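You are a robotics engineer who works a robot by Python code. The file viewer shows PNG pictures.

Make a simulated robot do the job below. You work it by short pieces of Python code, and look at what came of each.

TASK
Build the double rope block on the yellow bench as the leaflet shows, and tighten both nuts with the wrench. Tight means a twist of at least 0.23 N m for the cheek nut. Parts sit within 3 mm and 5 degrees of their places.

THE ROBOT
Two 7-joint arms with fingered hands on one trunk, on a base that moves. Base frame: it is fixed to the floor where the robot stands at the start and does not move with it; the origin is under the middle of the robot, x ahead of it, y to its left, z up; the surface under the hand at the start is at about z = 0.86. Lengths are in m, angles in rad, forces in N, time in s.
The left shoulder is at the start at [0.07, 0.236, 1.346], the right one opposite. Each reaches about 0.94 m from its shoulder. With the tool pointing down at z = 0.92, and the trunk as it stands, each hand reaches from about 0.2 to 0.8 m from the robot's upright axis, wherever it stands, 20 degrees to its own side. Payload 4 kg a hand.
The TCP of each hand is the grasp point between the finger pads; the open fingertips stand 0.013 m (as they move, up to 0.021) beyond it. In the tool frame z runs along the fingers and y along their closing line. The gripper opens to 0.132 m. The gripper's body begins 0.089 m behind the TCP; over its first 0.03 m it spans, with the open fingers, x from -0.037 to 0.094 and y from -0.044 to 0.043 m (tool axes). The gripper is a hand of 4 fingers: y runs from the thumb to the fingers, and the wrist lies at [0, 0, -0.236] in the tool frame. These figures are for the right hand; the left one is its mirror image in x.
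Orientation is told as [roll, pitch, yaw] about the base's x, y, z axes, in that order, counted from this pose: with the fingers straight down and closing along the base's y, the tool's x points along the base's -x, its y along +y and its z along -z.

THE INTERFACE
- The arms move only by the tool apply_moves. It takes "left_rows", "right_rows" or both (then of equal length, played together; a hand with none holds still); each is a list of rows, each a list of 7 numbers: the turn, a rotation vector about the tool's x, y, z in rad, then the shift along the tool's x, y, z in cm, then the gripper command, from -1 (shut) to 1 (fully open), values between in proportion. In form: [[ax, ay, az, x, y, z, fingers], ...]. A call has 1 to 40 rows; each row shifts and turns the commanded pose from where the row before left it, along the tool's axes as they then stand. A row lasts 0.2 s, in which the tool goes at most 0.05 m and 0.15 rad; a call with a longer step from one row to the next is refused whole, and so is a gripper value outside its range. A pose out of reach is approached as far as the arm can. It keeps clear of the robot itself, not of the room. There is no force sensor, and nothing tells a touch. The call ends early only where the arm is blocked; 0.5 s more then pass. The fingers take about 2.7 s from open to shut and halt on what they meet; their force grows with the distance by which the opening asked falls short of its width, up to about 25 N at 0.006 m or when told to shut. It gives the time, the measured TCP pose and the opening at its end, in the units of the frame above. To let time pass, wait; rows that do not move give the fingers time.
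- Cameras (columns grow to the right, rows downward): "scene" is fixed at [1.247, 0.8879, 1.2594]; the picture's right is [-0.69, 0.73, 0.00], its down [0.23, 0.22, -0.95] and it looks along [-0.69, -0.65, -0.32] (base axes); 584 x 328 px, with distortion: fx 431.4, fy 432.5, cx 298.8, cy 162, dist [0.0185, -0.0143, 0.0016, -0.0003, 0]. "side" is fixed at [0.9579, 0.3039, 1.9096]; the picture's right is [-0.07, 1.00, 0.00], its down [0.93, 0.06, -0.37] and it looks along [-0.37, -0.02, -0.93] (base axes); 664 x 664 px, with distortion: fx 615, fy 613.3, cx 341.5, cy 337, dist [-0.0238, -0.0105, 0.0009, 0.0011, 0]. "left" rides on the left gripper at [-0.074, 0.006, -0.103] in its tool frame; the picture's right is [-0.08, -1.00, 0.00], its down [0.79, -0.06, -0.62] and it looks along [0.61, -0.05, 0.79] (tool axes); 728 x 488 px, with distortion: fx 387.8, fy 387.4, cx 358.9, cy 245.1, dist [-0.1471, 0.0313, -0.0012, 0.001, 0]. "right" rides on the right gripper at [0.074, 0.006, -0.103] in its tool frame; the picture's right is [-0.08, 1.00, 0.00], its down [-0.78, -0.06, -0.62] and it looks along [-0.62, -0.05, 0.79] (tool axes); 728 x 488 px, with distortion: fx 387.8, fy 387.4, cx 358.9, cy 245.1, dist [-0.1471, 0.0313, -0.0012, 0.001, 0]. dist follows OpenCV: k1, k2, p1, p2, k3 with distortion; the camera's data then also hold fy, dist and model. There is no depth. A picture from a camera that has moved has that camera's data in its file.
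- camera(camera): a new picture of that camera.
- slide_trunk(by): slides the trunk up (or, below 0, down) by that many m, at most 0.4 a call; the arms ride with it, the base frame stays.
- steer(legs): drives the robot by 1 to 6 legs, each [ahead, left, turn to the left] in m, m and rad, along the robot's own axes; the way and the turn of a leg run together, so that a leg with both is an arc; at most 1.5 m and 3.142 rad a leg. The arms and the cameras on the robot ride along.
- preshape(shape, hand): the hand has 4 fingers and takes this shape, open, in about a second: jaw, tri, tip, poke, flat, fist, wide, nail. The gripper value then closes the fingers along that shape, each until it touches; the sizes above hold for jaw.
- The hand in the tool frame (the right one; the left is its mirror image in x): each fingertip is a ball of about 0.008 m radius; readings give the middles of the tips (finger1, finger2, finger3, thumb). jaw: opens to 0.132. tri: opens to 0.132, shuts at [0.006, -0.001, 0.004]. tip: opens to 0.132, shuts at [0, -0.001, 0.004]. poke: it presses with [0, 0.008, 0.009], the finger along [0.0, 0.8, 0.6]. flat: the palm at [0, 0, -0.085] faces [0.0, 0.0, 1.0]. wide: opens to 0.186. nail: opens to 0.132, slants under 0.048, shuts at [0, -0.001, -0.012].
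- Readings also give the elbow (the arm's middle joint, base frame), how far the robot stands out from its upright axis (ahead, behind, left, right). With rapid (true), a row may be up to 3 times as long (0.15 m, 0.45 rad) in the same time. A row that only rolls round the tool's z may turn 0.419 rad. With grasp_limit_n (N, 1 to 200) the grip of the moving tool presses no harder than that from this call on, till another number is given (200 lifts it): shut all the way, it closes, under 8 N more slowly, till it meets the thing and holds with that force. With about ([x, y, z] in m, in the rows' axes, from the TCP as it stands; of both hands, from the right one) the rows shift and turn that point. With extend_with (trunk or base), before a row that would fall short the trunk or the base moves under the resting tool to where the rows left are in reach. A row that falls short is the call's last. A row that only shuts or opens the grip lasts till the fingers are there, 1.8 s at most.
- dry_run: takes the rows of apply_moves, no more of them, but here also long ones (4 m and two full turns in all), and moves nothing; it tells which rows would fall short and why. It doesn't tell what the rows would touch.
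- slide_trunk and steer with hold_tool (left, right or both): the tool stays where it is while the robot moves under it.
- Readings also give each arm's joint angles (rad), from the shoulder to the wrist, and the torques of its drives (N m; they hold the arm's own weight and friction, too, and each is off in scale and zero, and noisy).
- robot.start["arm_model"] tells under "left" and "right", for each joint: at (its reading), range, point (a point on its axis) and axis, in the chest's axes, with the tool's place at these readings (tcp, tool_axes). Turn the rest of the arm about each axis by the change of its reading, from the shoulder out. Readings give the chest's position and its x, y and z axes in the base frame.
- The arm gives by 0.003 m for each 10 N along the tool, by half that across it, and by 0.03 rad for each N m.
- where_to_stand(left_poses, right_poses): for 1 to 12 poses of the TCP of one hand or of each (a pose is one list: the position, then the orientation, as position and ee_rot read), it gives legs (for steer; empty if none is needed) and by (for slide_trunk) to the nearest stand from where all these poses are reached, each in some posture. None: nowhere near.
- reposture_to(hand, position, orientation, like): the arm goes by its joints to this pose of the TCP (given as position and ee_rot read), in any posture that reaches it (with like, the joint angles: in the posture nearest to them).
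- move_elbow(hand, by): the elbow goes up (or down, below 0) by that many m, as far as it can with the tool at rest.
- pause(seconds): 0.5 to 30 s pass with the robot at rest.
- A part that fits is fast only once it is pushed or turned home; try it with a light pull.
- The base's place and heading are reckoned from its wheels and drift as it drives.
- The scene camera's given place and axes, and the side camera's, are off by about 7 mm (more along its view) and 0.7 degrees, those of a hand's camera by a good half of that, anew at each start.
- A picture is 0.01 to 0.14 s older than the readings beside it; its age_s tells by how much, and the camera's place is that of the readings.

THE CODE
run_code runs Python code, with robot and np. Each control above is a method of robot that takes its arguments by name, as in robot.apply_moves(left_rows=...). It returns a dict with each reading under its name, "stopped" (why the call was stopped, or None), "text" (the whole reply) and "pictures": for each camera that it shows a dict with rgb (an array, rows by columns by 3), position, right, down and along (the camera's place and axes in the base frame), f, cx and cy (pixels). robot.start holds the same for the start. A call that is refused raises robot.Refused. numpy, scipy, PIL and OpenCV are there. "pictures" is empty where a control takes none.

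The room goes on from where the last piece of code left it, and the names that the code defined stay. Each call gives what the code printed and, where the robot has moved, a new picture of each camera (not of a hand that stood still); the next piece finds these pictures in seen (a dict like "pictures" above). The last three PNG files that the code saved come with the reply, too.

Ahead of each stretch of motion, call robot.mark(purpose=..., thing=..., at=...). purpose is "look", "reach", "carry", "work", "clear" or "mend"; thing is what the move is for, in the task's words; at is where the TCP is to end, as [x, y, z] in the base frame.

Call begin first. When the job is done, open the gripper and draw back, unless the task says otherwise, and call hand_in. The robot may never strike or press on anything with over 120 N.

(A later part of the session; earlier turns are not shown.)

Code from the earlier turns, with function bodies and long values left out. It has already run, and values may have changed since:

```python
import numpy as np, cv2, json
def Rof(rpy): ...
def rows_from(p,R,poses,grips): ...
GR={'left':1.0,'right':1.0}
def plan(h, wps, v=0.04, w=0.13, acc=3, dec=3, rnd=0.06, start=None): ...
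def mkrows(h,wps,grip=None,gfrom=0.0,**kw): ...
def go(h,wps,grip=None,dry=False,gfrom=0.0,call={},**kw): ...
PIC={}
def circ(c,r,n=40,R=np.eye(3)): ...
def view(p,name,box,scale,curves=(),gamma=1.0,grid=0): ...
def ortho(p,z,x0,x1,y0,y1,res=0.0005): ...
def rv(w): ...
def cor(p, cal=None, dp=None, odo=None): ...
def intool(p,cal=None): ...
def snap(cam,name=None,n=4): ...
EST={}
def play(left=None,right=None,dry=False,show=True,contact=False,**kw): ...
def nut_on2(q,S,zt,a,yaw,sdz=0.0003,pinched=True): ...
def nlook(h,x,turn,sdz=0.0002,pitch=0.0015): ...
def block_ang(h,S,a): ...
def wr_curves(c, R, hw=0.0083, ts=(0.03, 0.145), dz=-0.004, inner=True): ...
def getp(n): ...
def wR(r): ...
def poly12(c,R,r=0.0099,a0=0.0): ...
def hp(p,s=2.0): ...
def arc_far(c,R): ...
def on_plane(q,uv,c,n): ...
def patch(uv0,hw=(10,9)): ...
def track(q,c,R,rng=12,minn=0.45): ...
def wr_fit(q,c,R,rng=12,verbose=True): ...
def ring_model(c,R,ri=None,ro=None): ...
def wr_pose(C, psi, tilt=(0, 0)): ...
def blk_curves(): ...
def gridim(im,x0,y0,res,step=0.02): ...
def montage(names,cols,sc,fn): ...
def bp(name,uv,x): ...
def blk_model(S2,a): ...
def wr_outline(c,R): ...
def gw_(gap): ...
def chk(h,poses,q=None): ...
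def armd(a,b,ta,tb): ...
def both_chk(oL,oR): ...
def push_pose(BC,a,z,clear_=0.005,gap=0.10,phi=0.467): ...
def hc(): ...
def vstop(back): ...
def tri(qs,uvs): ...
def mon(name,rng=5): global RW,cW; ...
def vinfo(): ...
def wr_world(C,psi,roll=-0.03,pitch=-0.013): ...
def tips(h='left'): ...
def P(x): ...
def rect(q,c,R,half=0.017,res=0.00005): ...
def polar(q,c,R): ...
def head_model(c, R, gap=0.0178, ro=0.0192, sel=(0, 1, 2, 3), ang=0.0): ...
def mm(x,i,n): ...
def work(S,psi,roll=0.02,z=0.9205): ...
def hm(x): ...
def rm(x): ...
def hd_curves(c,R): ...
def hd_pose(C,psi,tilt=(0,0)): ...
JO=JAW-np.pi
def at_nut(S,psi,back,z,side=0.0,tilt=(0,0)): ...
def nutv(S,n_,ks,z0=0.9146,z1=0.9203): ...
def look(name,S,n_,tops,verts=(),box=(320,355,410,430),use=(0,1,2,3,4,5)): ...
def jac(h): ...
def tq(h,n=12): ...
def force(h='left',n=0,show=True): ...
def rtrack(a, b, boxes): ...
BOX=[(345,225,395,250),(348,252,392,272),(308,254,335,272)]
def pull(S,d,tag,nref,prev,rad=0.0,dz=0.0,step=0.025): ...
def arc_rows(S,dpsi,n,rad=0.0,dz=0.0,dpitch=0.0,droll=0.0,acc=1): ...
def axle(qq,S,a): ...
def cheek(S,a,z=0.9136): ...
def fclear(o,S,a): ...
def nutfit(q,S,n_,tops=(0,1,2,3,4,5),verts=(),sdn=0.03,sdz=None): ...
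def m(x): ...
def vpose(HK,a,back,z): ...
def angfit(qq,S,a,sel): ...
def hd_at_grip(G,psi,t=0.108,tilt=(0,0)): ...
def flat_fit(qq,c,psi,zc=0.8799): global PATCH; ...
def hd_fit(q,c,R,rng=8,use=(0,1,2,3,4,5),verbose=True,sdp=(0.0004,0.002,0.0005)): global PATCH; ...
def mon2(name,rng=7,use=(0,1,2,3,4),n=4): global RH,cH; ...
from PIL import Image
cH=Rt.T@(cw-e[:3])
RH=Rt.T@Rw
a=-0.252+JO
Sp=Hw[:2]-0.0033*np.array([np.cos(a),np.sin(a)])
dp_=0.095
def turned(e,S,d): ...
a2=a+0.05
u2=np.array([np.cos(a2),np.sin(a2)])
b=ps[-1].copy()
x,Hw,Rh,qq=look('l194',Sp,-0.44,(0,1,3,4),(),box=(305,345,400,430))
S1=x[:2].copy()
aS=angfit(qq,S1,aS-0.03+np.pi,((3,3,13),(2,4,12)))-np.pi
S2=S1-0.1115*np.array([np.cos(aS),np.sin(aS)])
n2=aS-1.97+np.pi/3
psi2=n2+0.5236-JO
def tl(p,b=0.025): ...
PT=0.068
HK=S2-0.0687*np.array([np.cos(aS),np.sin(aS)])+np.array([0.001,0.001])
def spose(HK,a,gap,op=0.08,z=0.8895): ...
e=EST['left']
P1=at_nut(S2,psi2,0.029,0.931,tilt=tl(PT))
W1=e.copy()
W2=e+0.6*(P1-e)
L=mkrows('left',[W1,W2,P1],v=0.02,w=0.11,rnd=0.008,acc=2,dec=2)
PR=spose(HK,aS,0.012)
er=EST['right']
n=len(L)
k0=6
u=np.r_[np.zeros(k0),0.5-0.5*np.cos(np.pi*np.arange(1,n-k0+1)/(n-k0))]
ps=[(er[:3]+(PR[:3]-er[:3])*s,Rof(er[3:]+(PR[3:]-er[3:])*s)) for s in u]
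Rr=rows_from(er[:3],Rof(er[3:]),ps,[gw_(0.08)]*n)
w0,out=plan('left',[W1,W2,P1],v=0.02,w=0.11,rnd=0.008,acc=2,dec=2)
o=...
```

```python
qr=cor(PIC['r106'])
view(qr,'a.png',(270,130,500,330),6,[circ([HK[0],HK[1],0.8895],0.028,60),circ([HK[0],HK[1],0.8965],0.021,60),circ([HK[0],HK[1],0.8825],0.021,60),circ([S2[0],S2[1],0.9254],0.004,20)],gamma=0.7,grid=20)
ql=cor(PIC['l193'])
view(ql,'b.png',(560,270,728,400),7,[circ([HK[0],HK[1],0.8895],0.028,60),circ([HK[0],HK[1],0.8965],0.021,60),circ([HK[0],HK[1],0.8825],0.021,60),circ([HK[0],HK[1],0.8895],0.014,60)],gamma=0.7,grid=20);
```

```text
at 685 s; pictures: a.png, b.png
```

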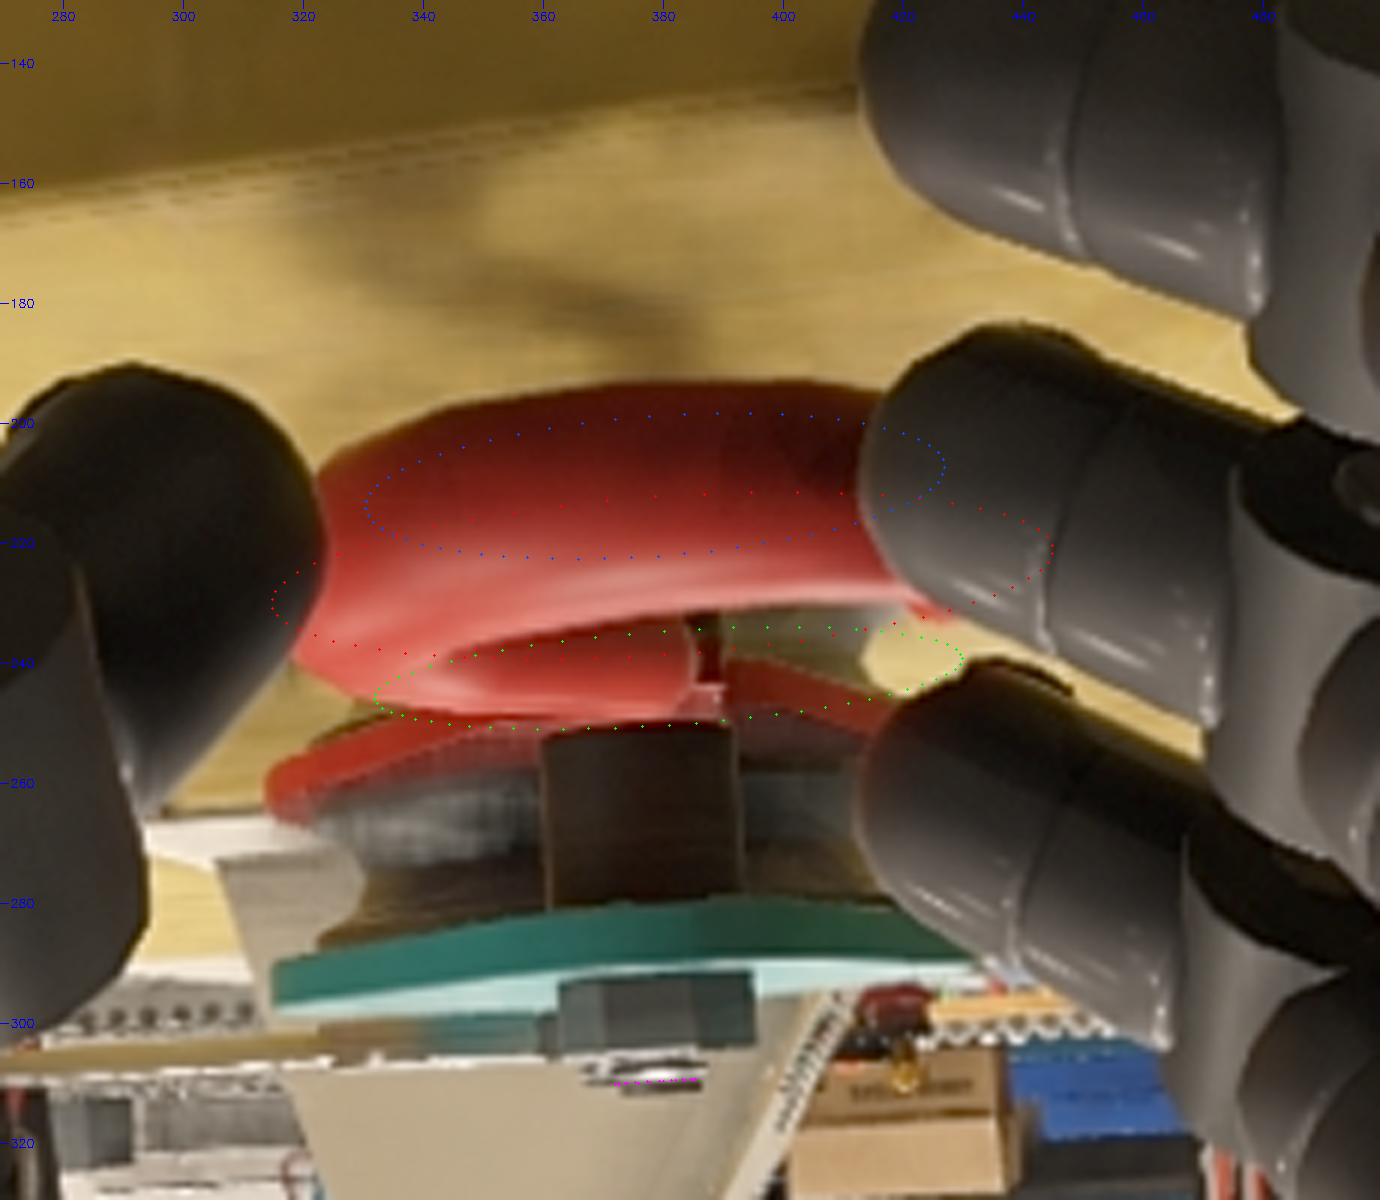

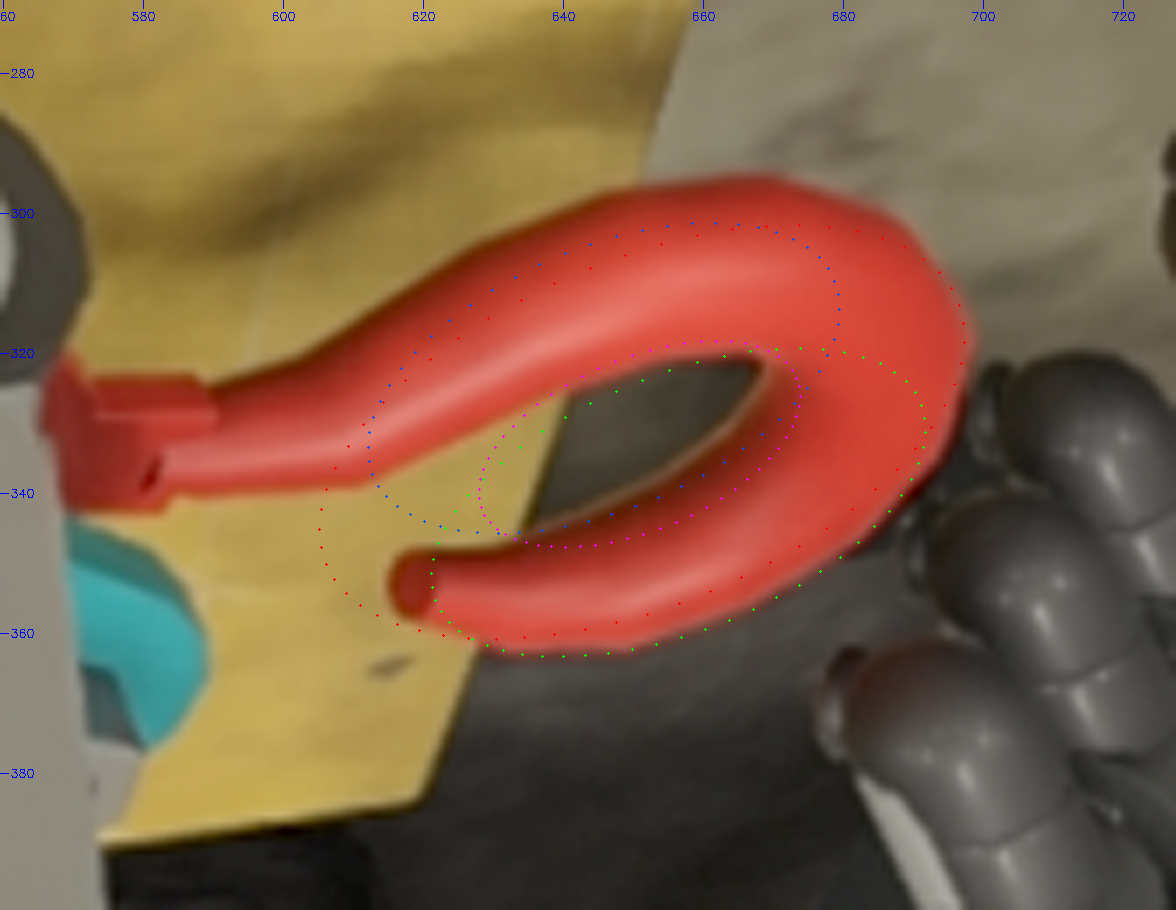

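```python
PR=spose(HK,aS,0.012,z=0.888)
u=np.r_[np.zeros(k0),0.5*(0.5-0.5*np.cos(np.pi*np.arange(1,n-k0+1)/(n-k0)))]
ps=[]
for i,s in enumerate(u):
    o=er+(PR-er)*np.array([min(1,2*s),s,min(1,2*s),min(1,2*s),min(1,2*s),min(1,2*s)]);o[0]-=0.17*(PR[1]-o[1])*min(1,2*s);ps.append((o[:3],Rof(o[3:])))
Rr=rows_from(er[:3],Rof(er[3:]),ps,[gw_(0.08)]*n)
robot.mark(purpose='carry',thing='wrench to the hook-end cheek nut',at=[float(v) for v in P1[:3]])
play(left=L,right=Rr)
x,Hw,Rh,qq=look('l195',S2,n2,(0,1,3,4),(),box=(305,345,400,435));force()
snap('right','r107');qr=cor(PIC['r107']);tips('right')
view(qr,'a.png',(200,100,560,350),4,[circ([HK[0],HK[1],0.888],0.028,60),circ([S2[0],S2[1],0.9254],0.004,20)],gamma=0.7,grid=20);
```

```text
left [0.4368, -0.0564, 0.9392] [0.093, -0.026, 0.737] gap 0.0157 q [1.663, 0.031, -1.967, 1.751, -1.225, 0.096, -0.368] clr 0.143
right [0.331, -0.2404, 0.892] [0.0, -0.744, 1.395] gap 0.0775 q [1.34, 1.269, -1.998, 1.922, -0.663, 0.403, -1.126] clr 0.319
t 688.3 chest z 1.3426
 read-plan [ 1.1  0.3  0.5 -2.   0.1  5. ]
 read-plan [-0.   0.9  0.5 -5.   5.  -1.8]
t 688.3 left gap 0.0157 [[15.3, 3.0], [14.5, 5.2], [16.3, 3.1], [-14.8, 3.4]] d2 29.4 tq [19.19, 1.58, 9.08, -0.19, -0.04, 0.18, -0.12]
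head top [ 0.1007 -0.0017  0.0082] rot [ 0.045 -0.07   0.007] ncc [0.98, 0.97, 0.96, 0.95, 0.95] res 0.34 grip pt [0.     0.0006 0.0044]
l195 dp [ 0.3  0.6 -1.3 -0.9  0.3 -0.1] +- [0.1 0.1 0.  0.3 0.3 0.1] res 0.43 TCP [ 0.4376 -0.0554  0.9383  0.0926 -0.0263  0.7384]
fit [ 0.347  -0.1503  0.4733] +- [0.0002 0.0002 0.029 ] n 30 res px 0.28
head [ 0.364  -0.1237  0.9274] [ 0.048 -0.096  0.727] back 31.53 side 0.27 jaw-nut angle -0.001
F tangential -0.71 radial(out) 0.07 Mz 0.040 -> twist -0.077
t 688.3 right gap 0.0775 [[47.8, 5.0], [48.2, 4.8], [47.8, 5.5], [-49.3, 3.0]] d2 97.5 tq [13.43, 4.33, 6.07, 1.88, 0.64, 0.62, -0.19]
at 688 s; pictures: scene, right, left, side, b.png, a.png
```

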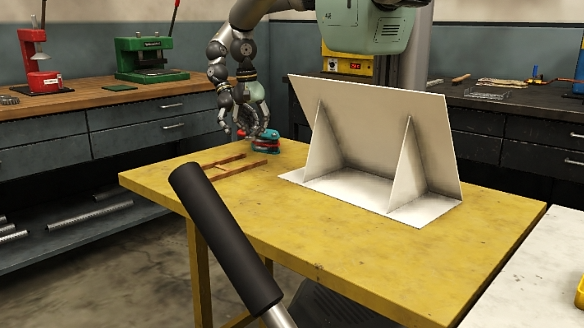

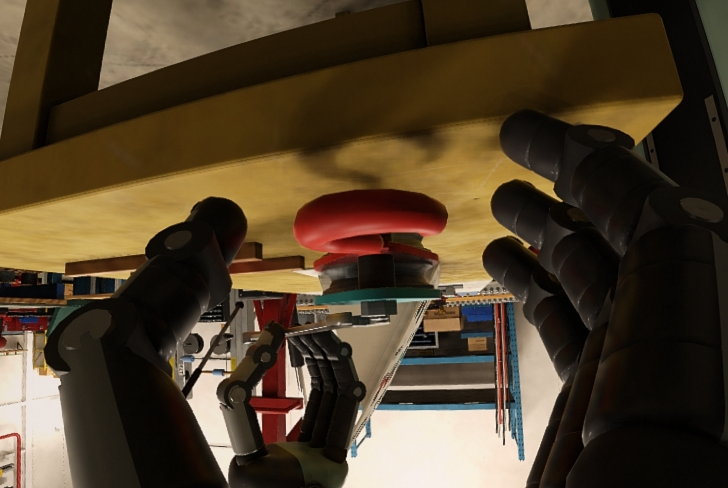

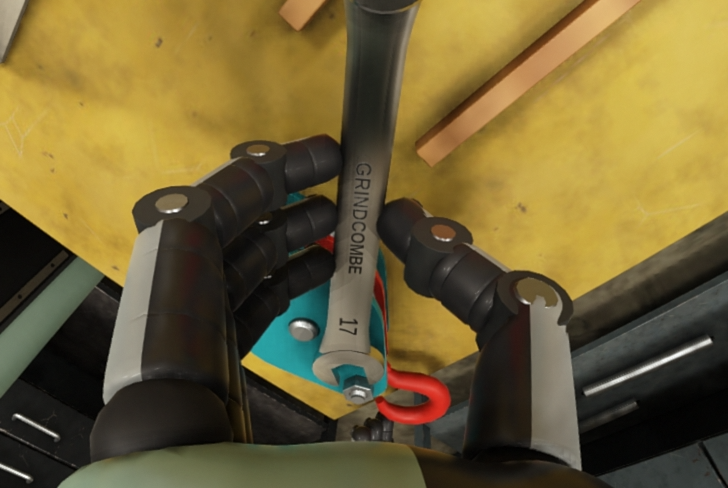

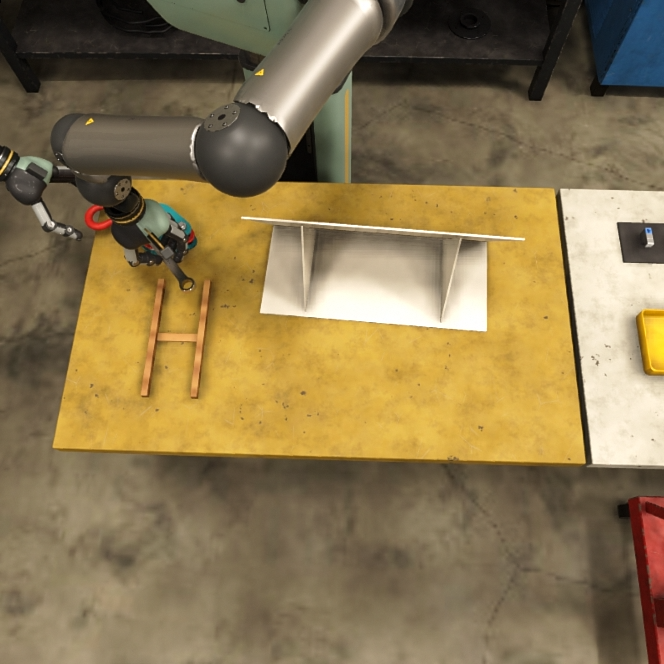

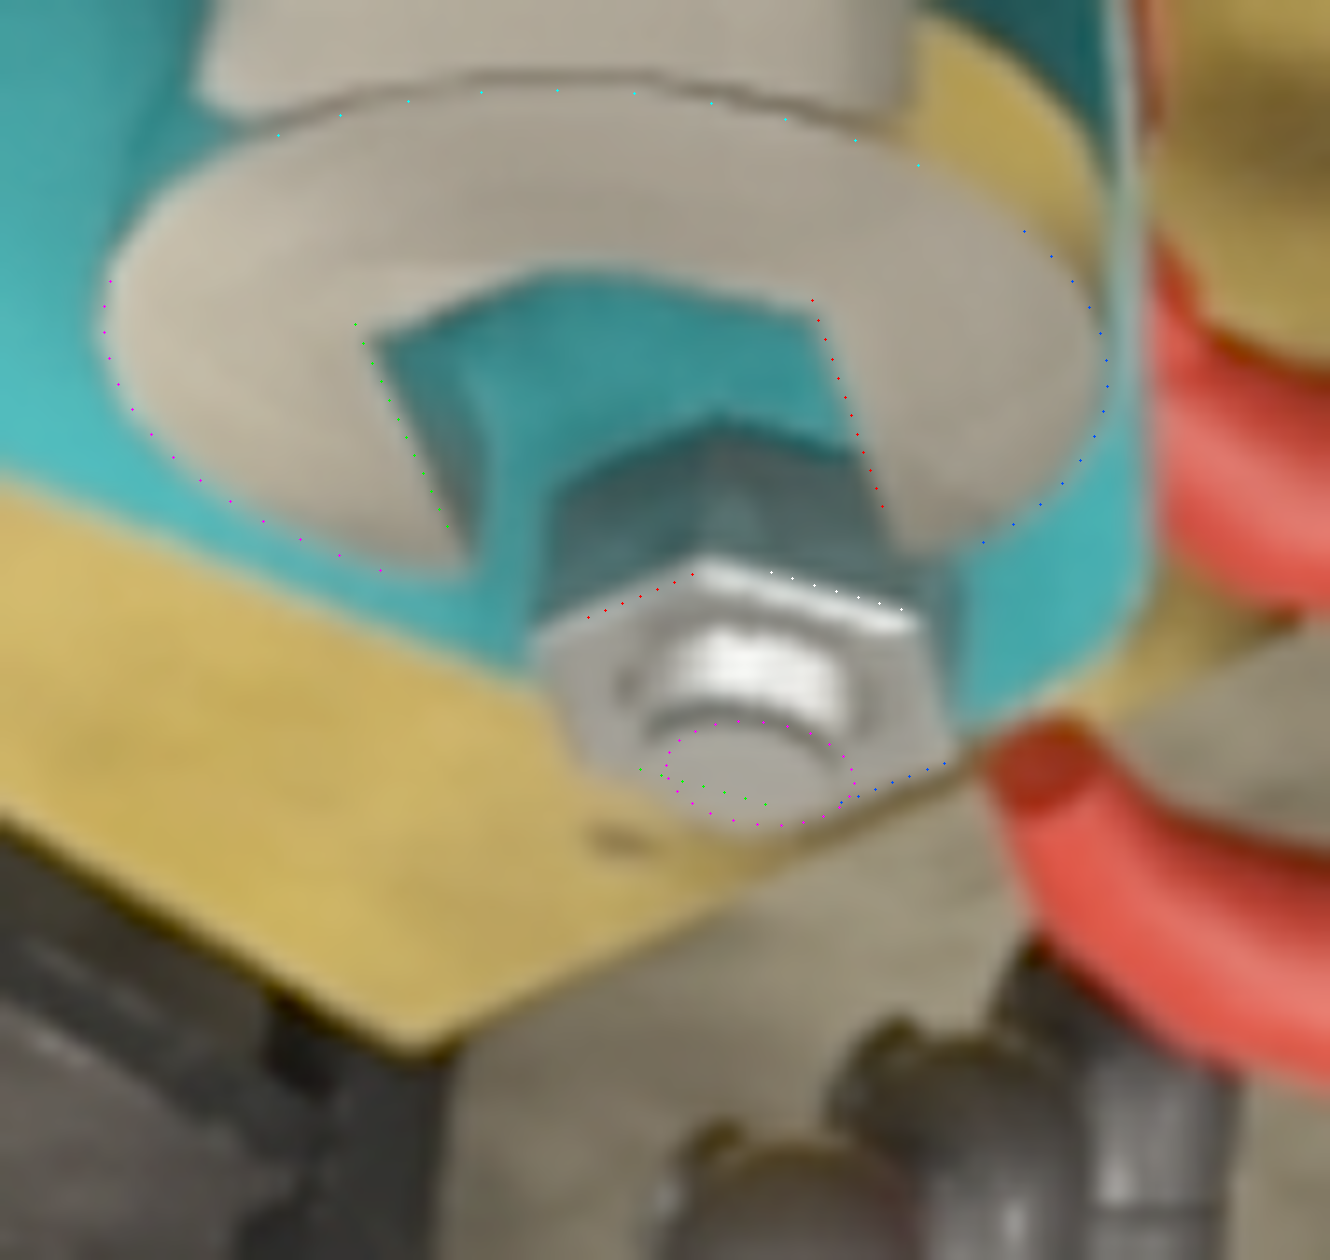

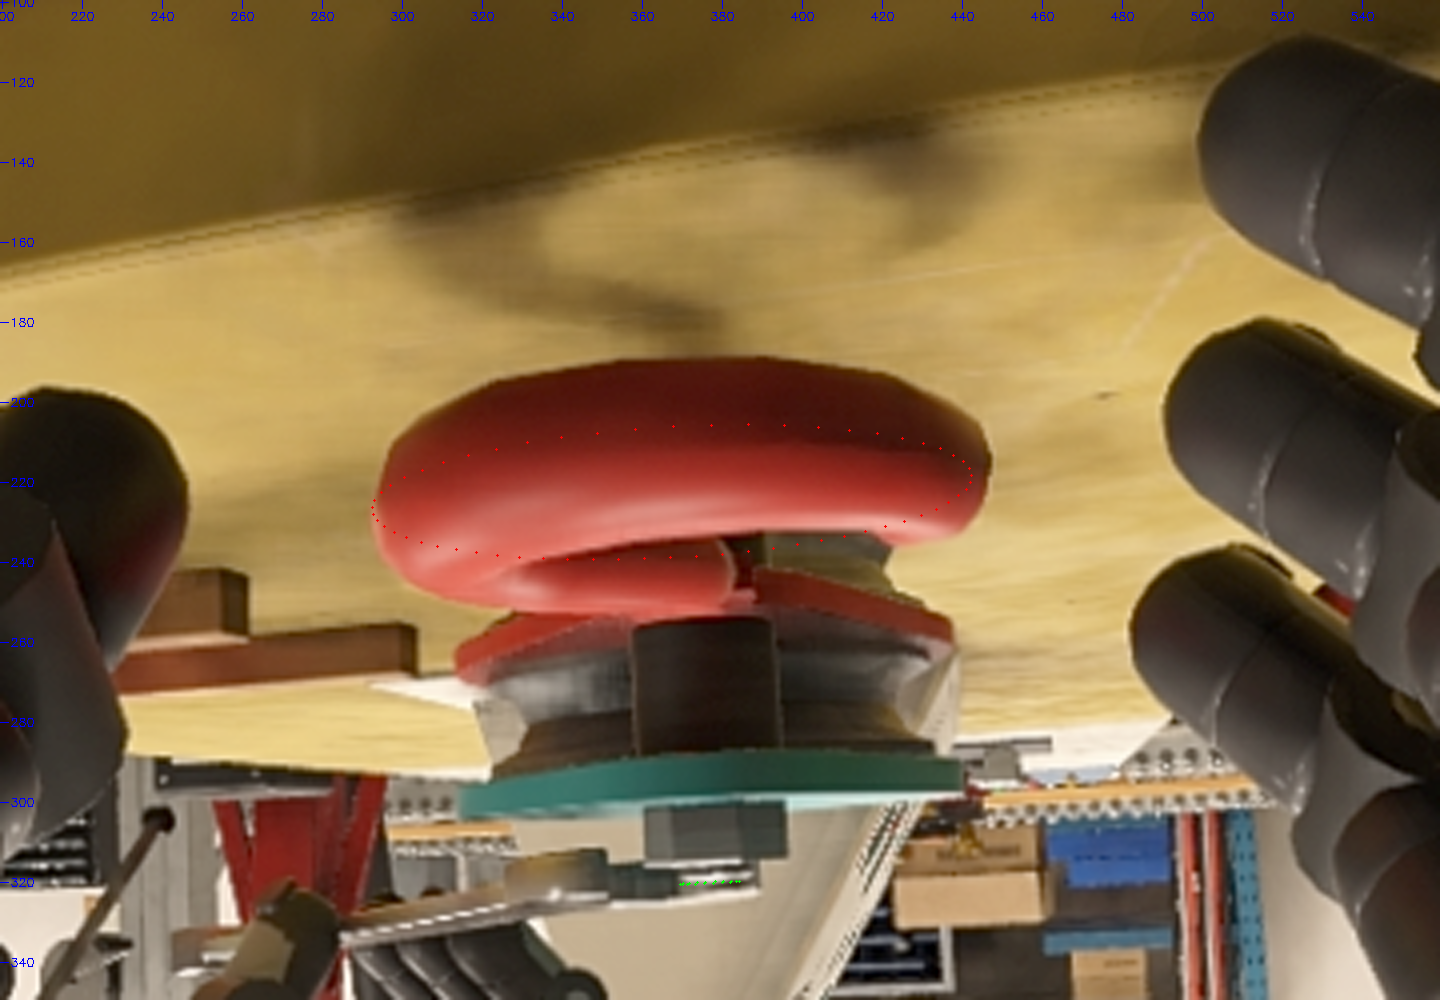

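```python
x,cv_=nutfit(qq,x[:2]+np.array([-0.0003,0.0003]),x[2],(0,3,4),(1,4),sdn=0.06)
view(qq,'a.png',(330,365,385,415),20,cv_,gamma=0.6)
S2=x[:2].copy();n2=float(x[2]);psi2=n2+0.5236-JO;print(S2,n2,psi2)
PT=0.075
P2=at_nut(S2,psi2,0.0215,0.9245,tilt=tl(PT));print(P2.round(4),fclear(P2,S2,aS))
HK=HK+0.0017*np.array([-np.sin(aS),np.cos(aS)])
PR=spose(HK,aS,0.008,z=0.8875);print(PR.round(4),EST['right'].round(4))
```

```text
fit [ 0.3457 -0.1502  0.5016] +- [0.0001 0.0001 0.0346] n 45 res px 0.31
[ 0.3457 -0.1502] 0.5015822437116001 0.7565739493343917
[ 0.4287 -0.0613  0.9331  0.09   -0.003   0.7663] 10.4
[ 0.3384 -0.219   0.891   0.005  -0.749   1.3994] [ 0.3324 -0.2402  0.8917  0.003  -0.747   1.3987]
at 688 s; pictures: a.png
```

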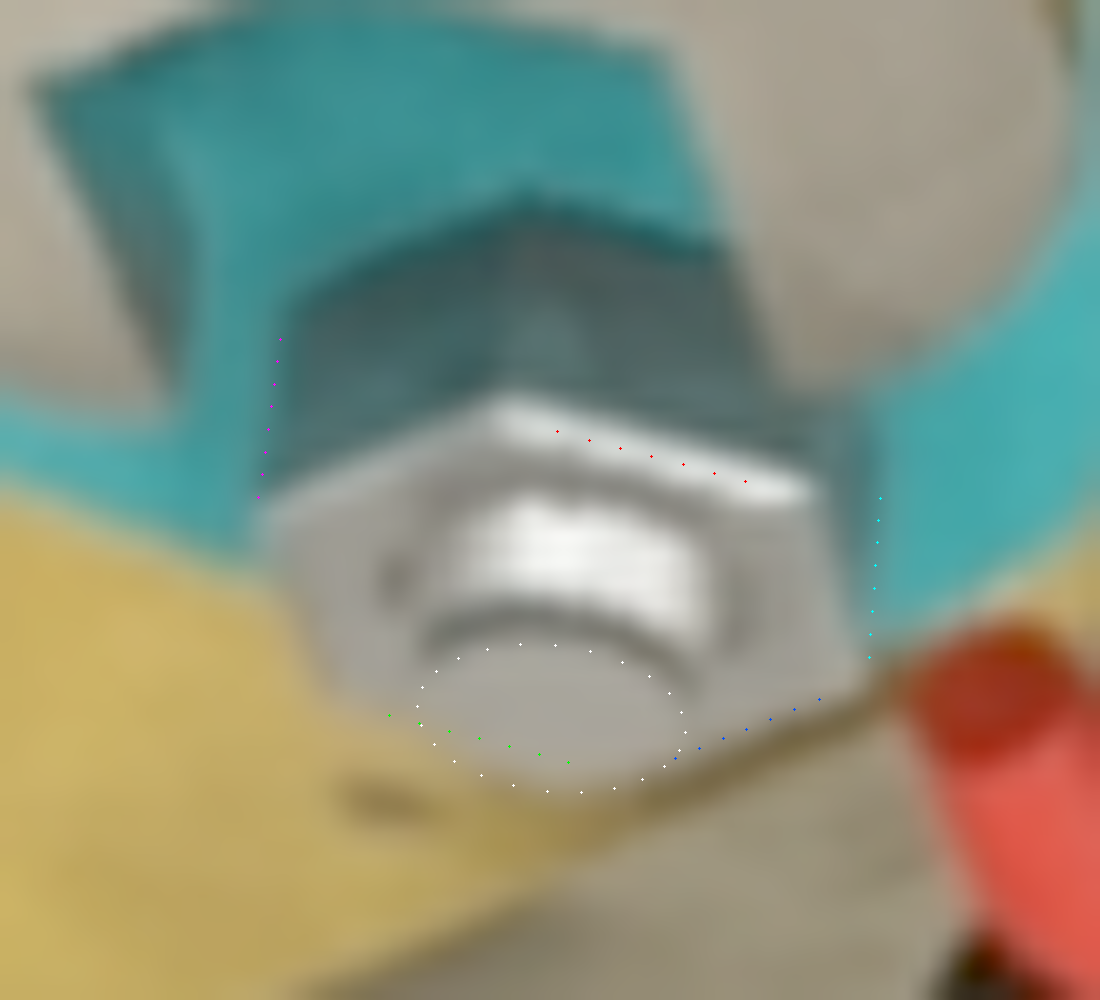

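```python
n2=0.485;psi2=n2+0.5236-JO
P2=at_nut(S2,psi2,0.0215,0.9243,tilt=tl(PT))
def both(PL,PRt,n):
    u=0.5-0.5*np.cos(np.pi*np.arange(1,n+1)/n);out={}
    for h,P_ in(('left',PL),('right',PRt)):
        e=EST[h];out[h]=rows_from(e[:3],Rof(e[3:]),[((e+(P_-e)*s)[:3],Rof((e+(P_-e)*s)[3:])) for s in u],[GR[h]]*n)
    return out
play(**both(P2,PR,4))
x,Hw,Rh,qq=look('l196',S2,n2,(0,3,4),(1,4),box=(305,340,400,425));force()
snap('right','r108');qr=cor(PIC['r108']);tips('right')
view(qr,'a.png',(200,100,560,380),4,[circ([HK[0],HK[1],0.8875],0.028,60),circ([S2[0],S2[1],0.9254],0.004,20)],gamma=0.7,grid=20);
```

```text
left [0.4289, -0.0636, 0.9332] [0.089, -0.003, 0.748] gap 0.0157 q [1.644, 0.026, -1.96, 1.742, -1.21, 0.089, -0.356] clr 0.139
right [0.3374, -0.2204, 0.8908] [-0.001, -0.744, 1.397] gap 0.0775 q [1.321, 1.237, -1.984, 1.95, -0.641, 0.36, -1.084] clr 0.299
t 689.4 chest z 1.3426
 read-plan [-0.3  0.1  0.3 -1.  -0.   1. ]
 read-plan [ 0.3 -0.7 -0.2 -6.   5.   0.2]
t 689.4 left gap 0.0157 [[15.3, 3.0], [14.5, 5.2], [16.3, 3.1], [-14.8, 3.4]] d2 29.4 tq [19.4, 0.69, 9.51, 0.12, -0.13, 0.2, -0.11]
head top [ 0.1007 -0.002   0.0086] rot [ 0.045 -0.074  0.004] ncc [0.98, 0.97, 0.96, 0.94, 0.94] res 0.33 grip pt [0.0001 0.0006 0.0045]
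l196 dp [-0.7 -0.4 -0.7  0.7  0.8  0. ] +- [0.1 0.1 0.  0.3 0.3 0.1] res 0.43 TCP [ 0.4295 -0.063   0.9331  0.0907 -0.0023  0.7506]
fit [ 0.3458 -0.1504  0.4909] +- [0.0001 0.0001 0.0243] n 44 res px 0.36
head [ 0.3567 -0.1326  0.9241] [ 0.046 -0.076  0.742] back 20.86 side 0.18 jaw-nut angle -0.004
F tangential -0.89 radial(out) 0.32 Mz 0.030 -> twist -0.096
t 689.4 right gap 0.0775 [[47.8, 5.0], [48.2, 4.8], [47.8, 5.5], [-49.3, 3.0]] d2 97.5 tq [14.03, 4.67, 5.1, 1.18, 0.58, 0.67, -0.34]
at 689 s; pictures: scene, right, left, side, b.png, a.png
```

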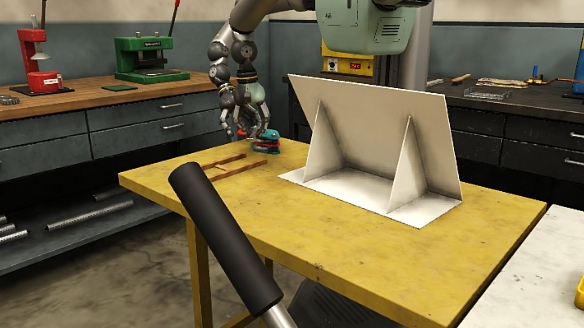

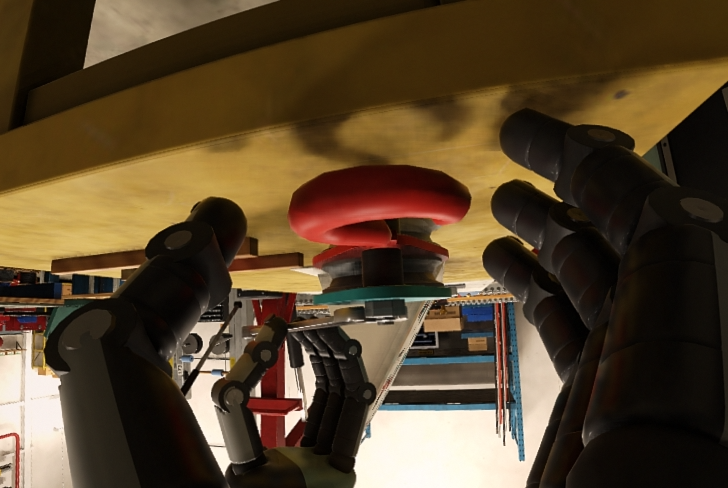

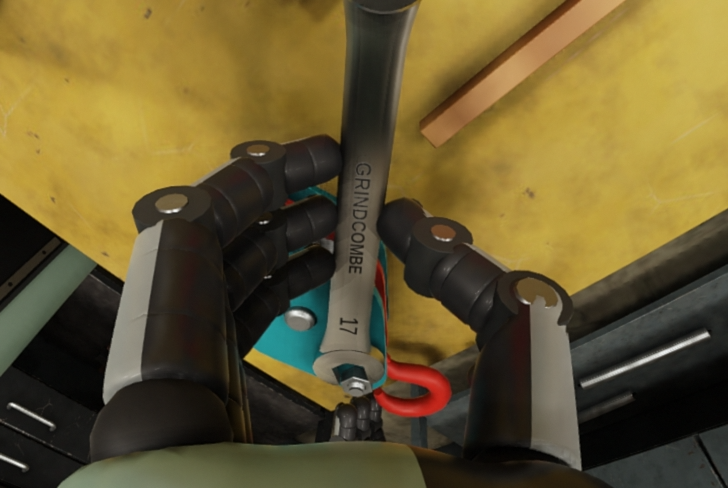

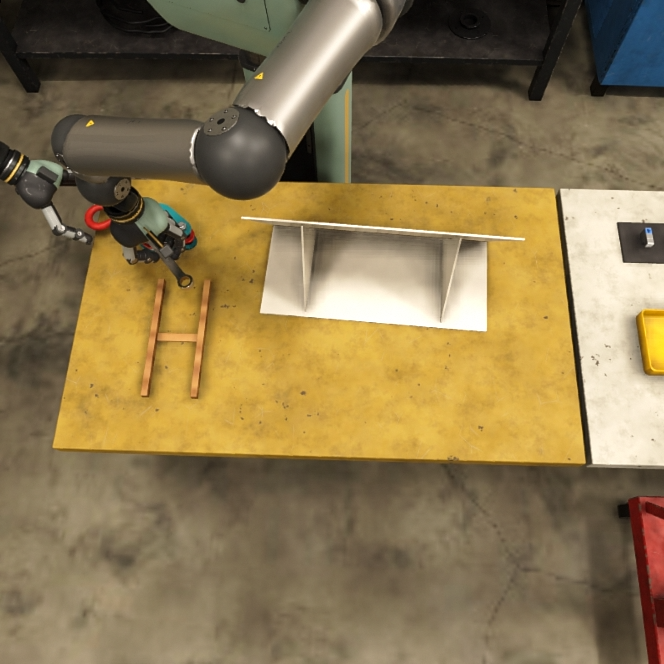

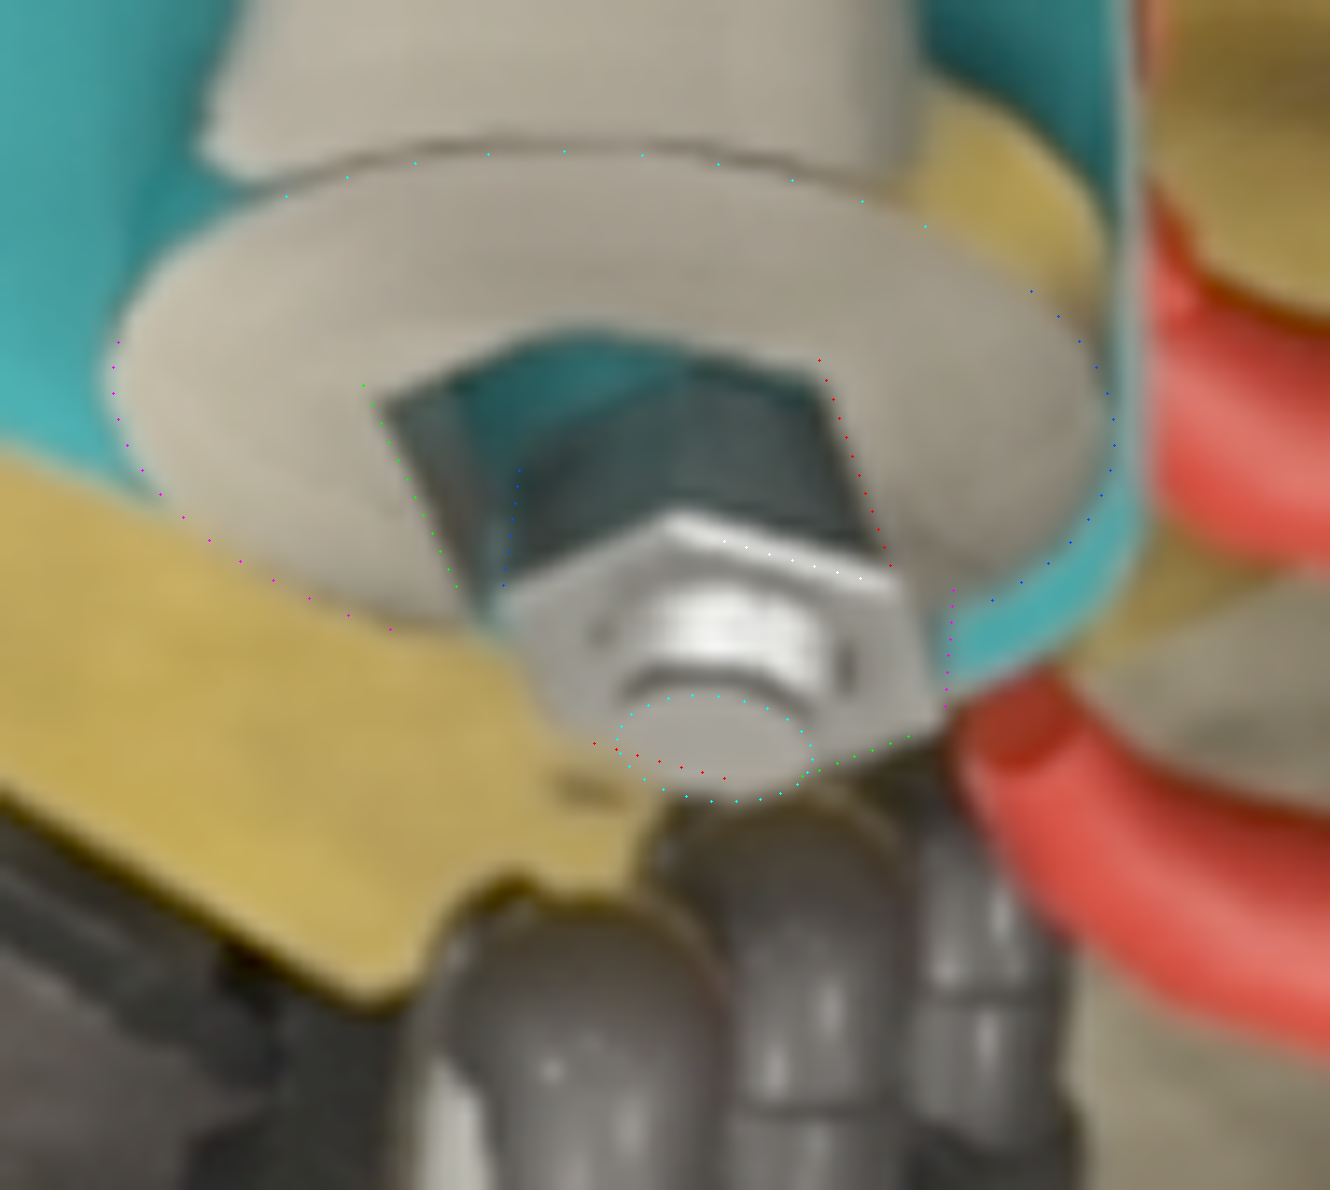

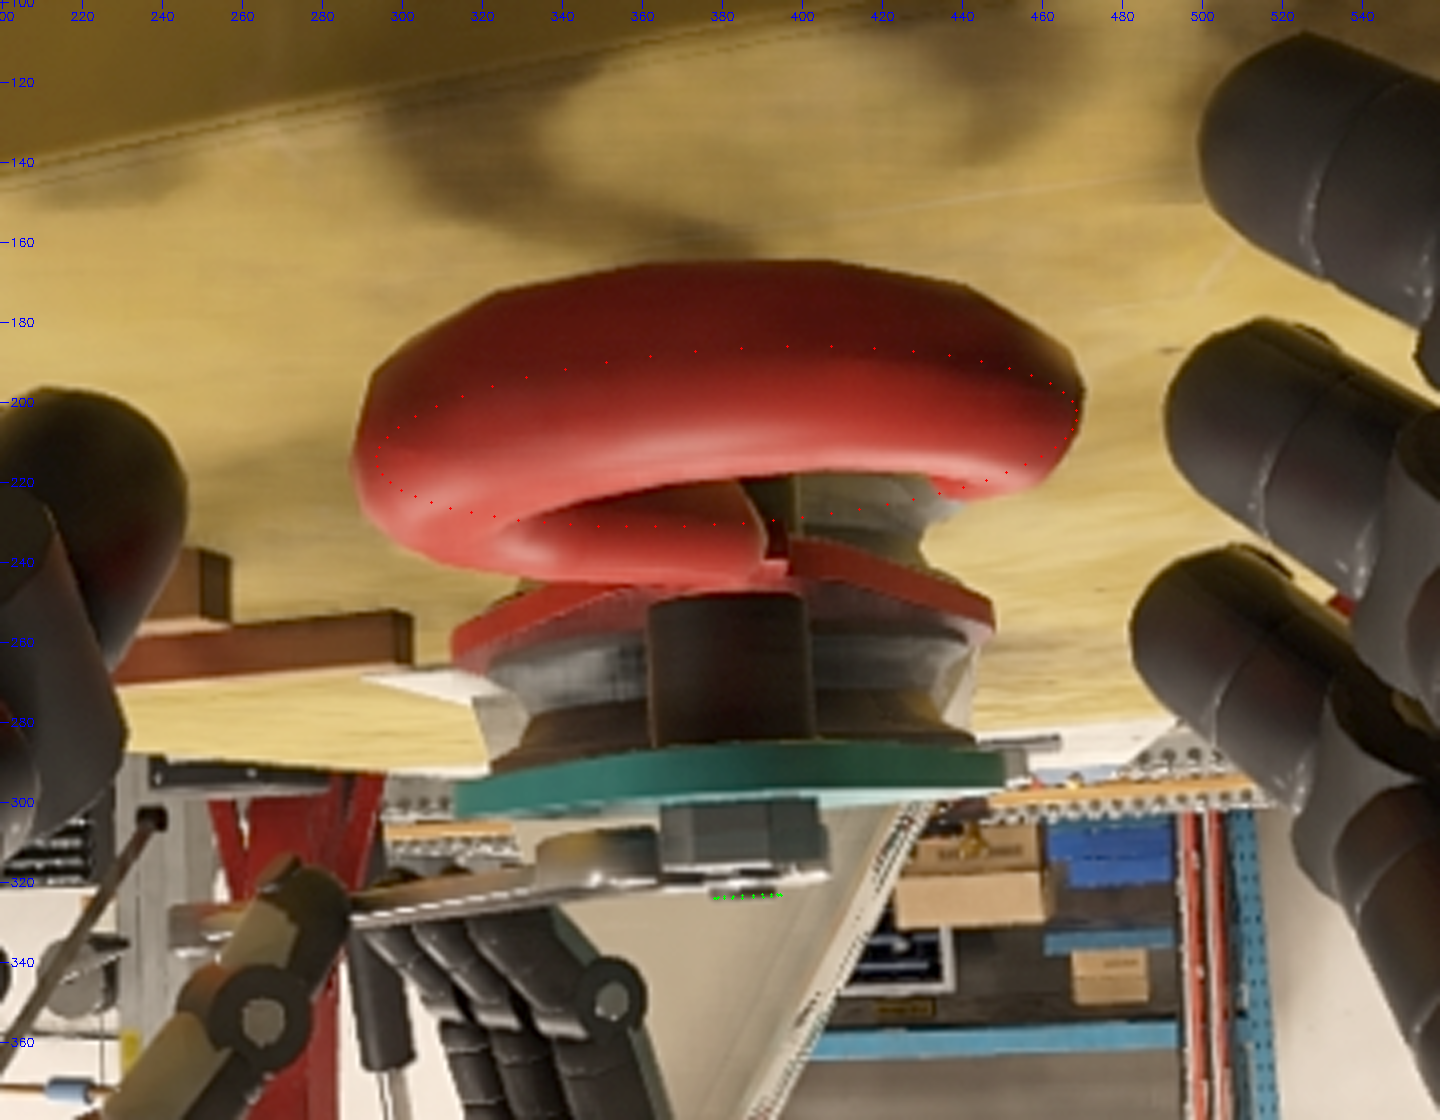

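```python
S2=x[:2].copy();e=EST['left'].copy();a=0.742+JO
tg=e.copy();tg[:2]+=-0.0088*np.array([np.cos(a),np.sin(a)])-0.0002*np.array([-np.sin(a),np.cos(a)]);tg[2]-=0.0013
go('left',[tg],v=0.005,acc=1,dec=1,call=dict(contact=True))
x,Hw,Rh,qq=look('l197',S2,n2,(0,3,4),(),box=(305,340,400,425));force()
snap('right','r109');qr=cor(PIC['r109'])
view(qr,'a.png',(260,170,520,360),6,gamma=0.7,grid=20);print(fclear(EST['left'],S2,aS))
```

```text
left [0.4248, -0.0716, 0.9318] [0.091, -0.004, 0.749] gap 0.0157 q [1.639, 0.0, -1.957, 1.723, -1.213, 0.091, -0.349] clr 0.141
t 690.3 chest z 1.3426
 read-plan [ 0.8 -0.1 -0.   0.3 -1.7  1. ]
t 690.3 left gap 0.0157 [[15.3, 3.0], [14.5, 5.2], [15.2, 3.6], [-14.8, 3.4]] d2 29.4 tq [18.66, 1.12, 9.27, 0.32, -0.1, 0.17, -0.06]
head top [ 0.1007 -0.0023  0.0097] rot [ 0.054 -0.083  0.001] ncc [0.98, 0.97, 0.96, 0.94, 0.94] res 0.34 grip pt [0.0001 0.0006 0.0047]
l197 dp [-0.6 -0.1 -0.5 -0.2  1.9 -0.3] +- [0.1 0.1 0.  0.3 0.3 0.1] res 0.43 TCP [ 0.4243 -0.0712  0.9318  0.0917 -0.0026  0.7501]
fit [ 0.3459 -0.1503  0.4858] +- [0.0001 0.0001 0.0289] n 36 res px 0.34
head [ 0.3516 -0.1408  0.9217] [ 0.038 -0.085  0.743] back 10.99 side 0.19 jaw-nut angle 0.003
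F tangential -0.73 radial(out) 0.28 Mz -0.020 -> twist -0.079
6.8
at 690 s; pictures: scene, left, side, b.png, a.png
```

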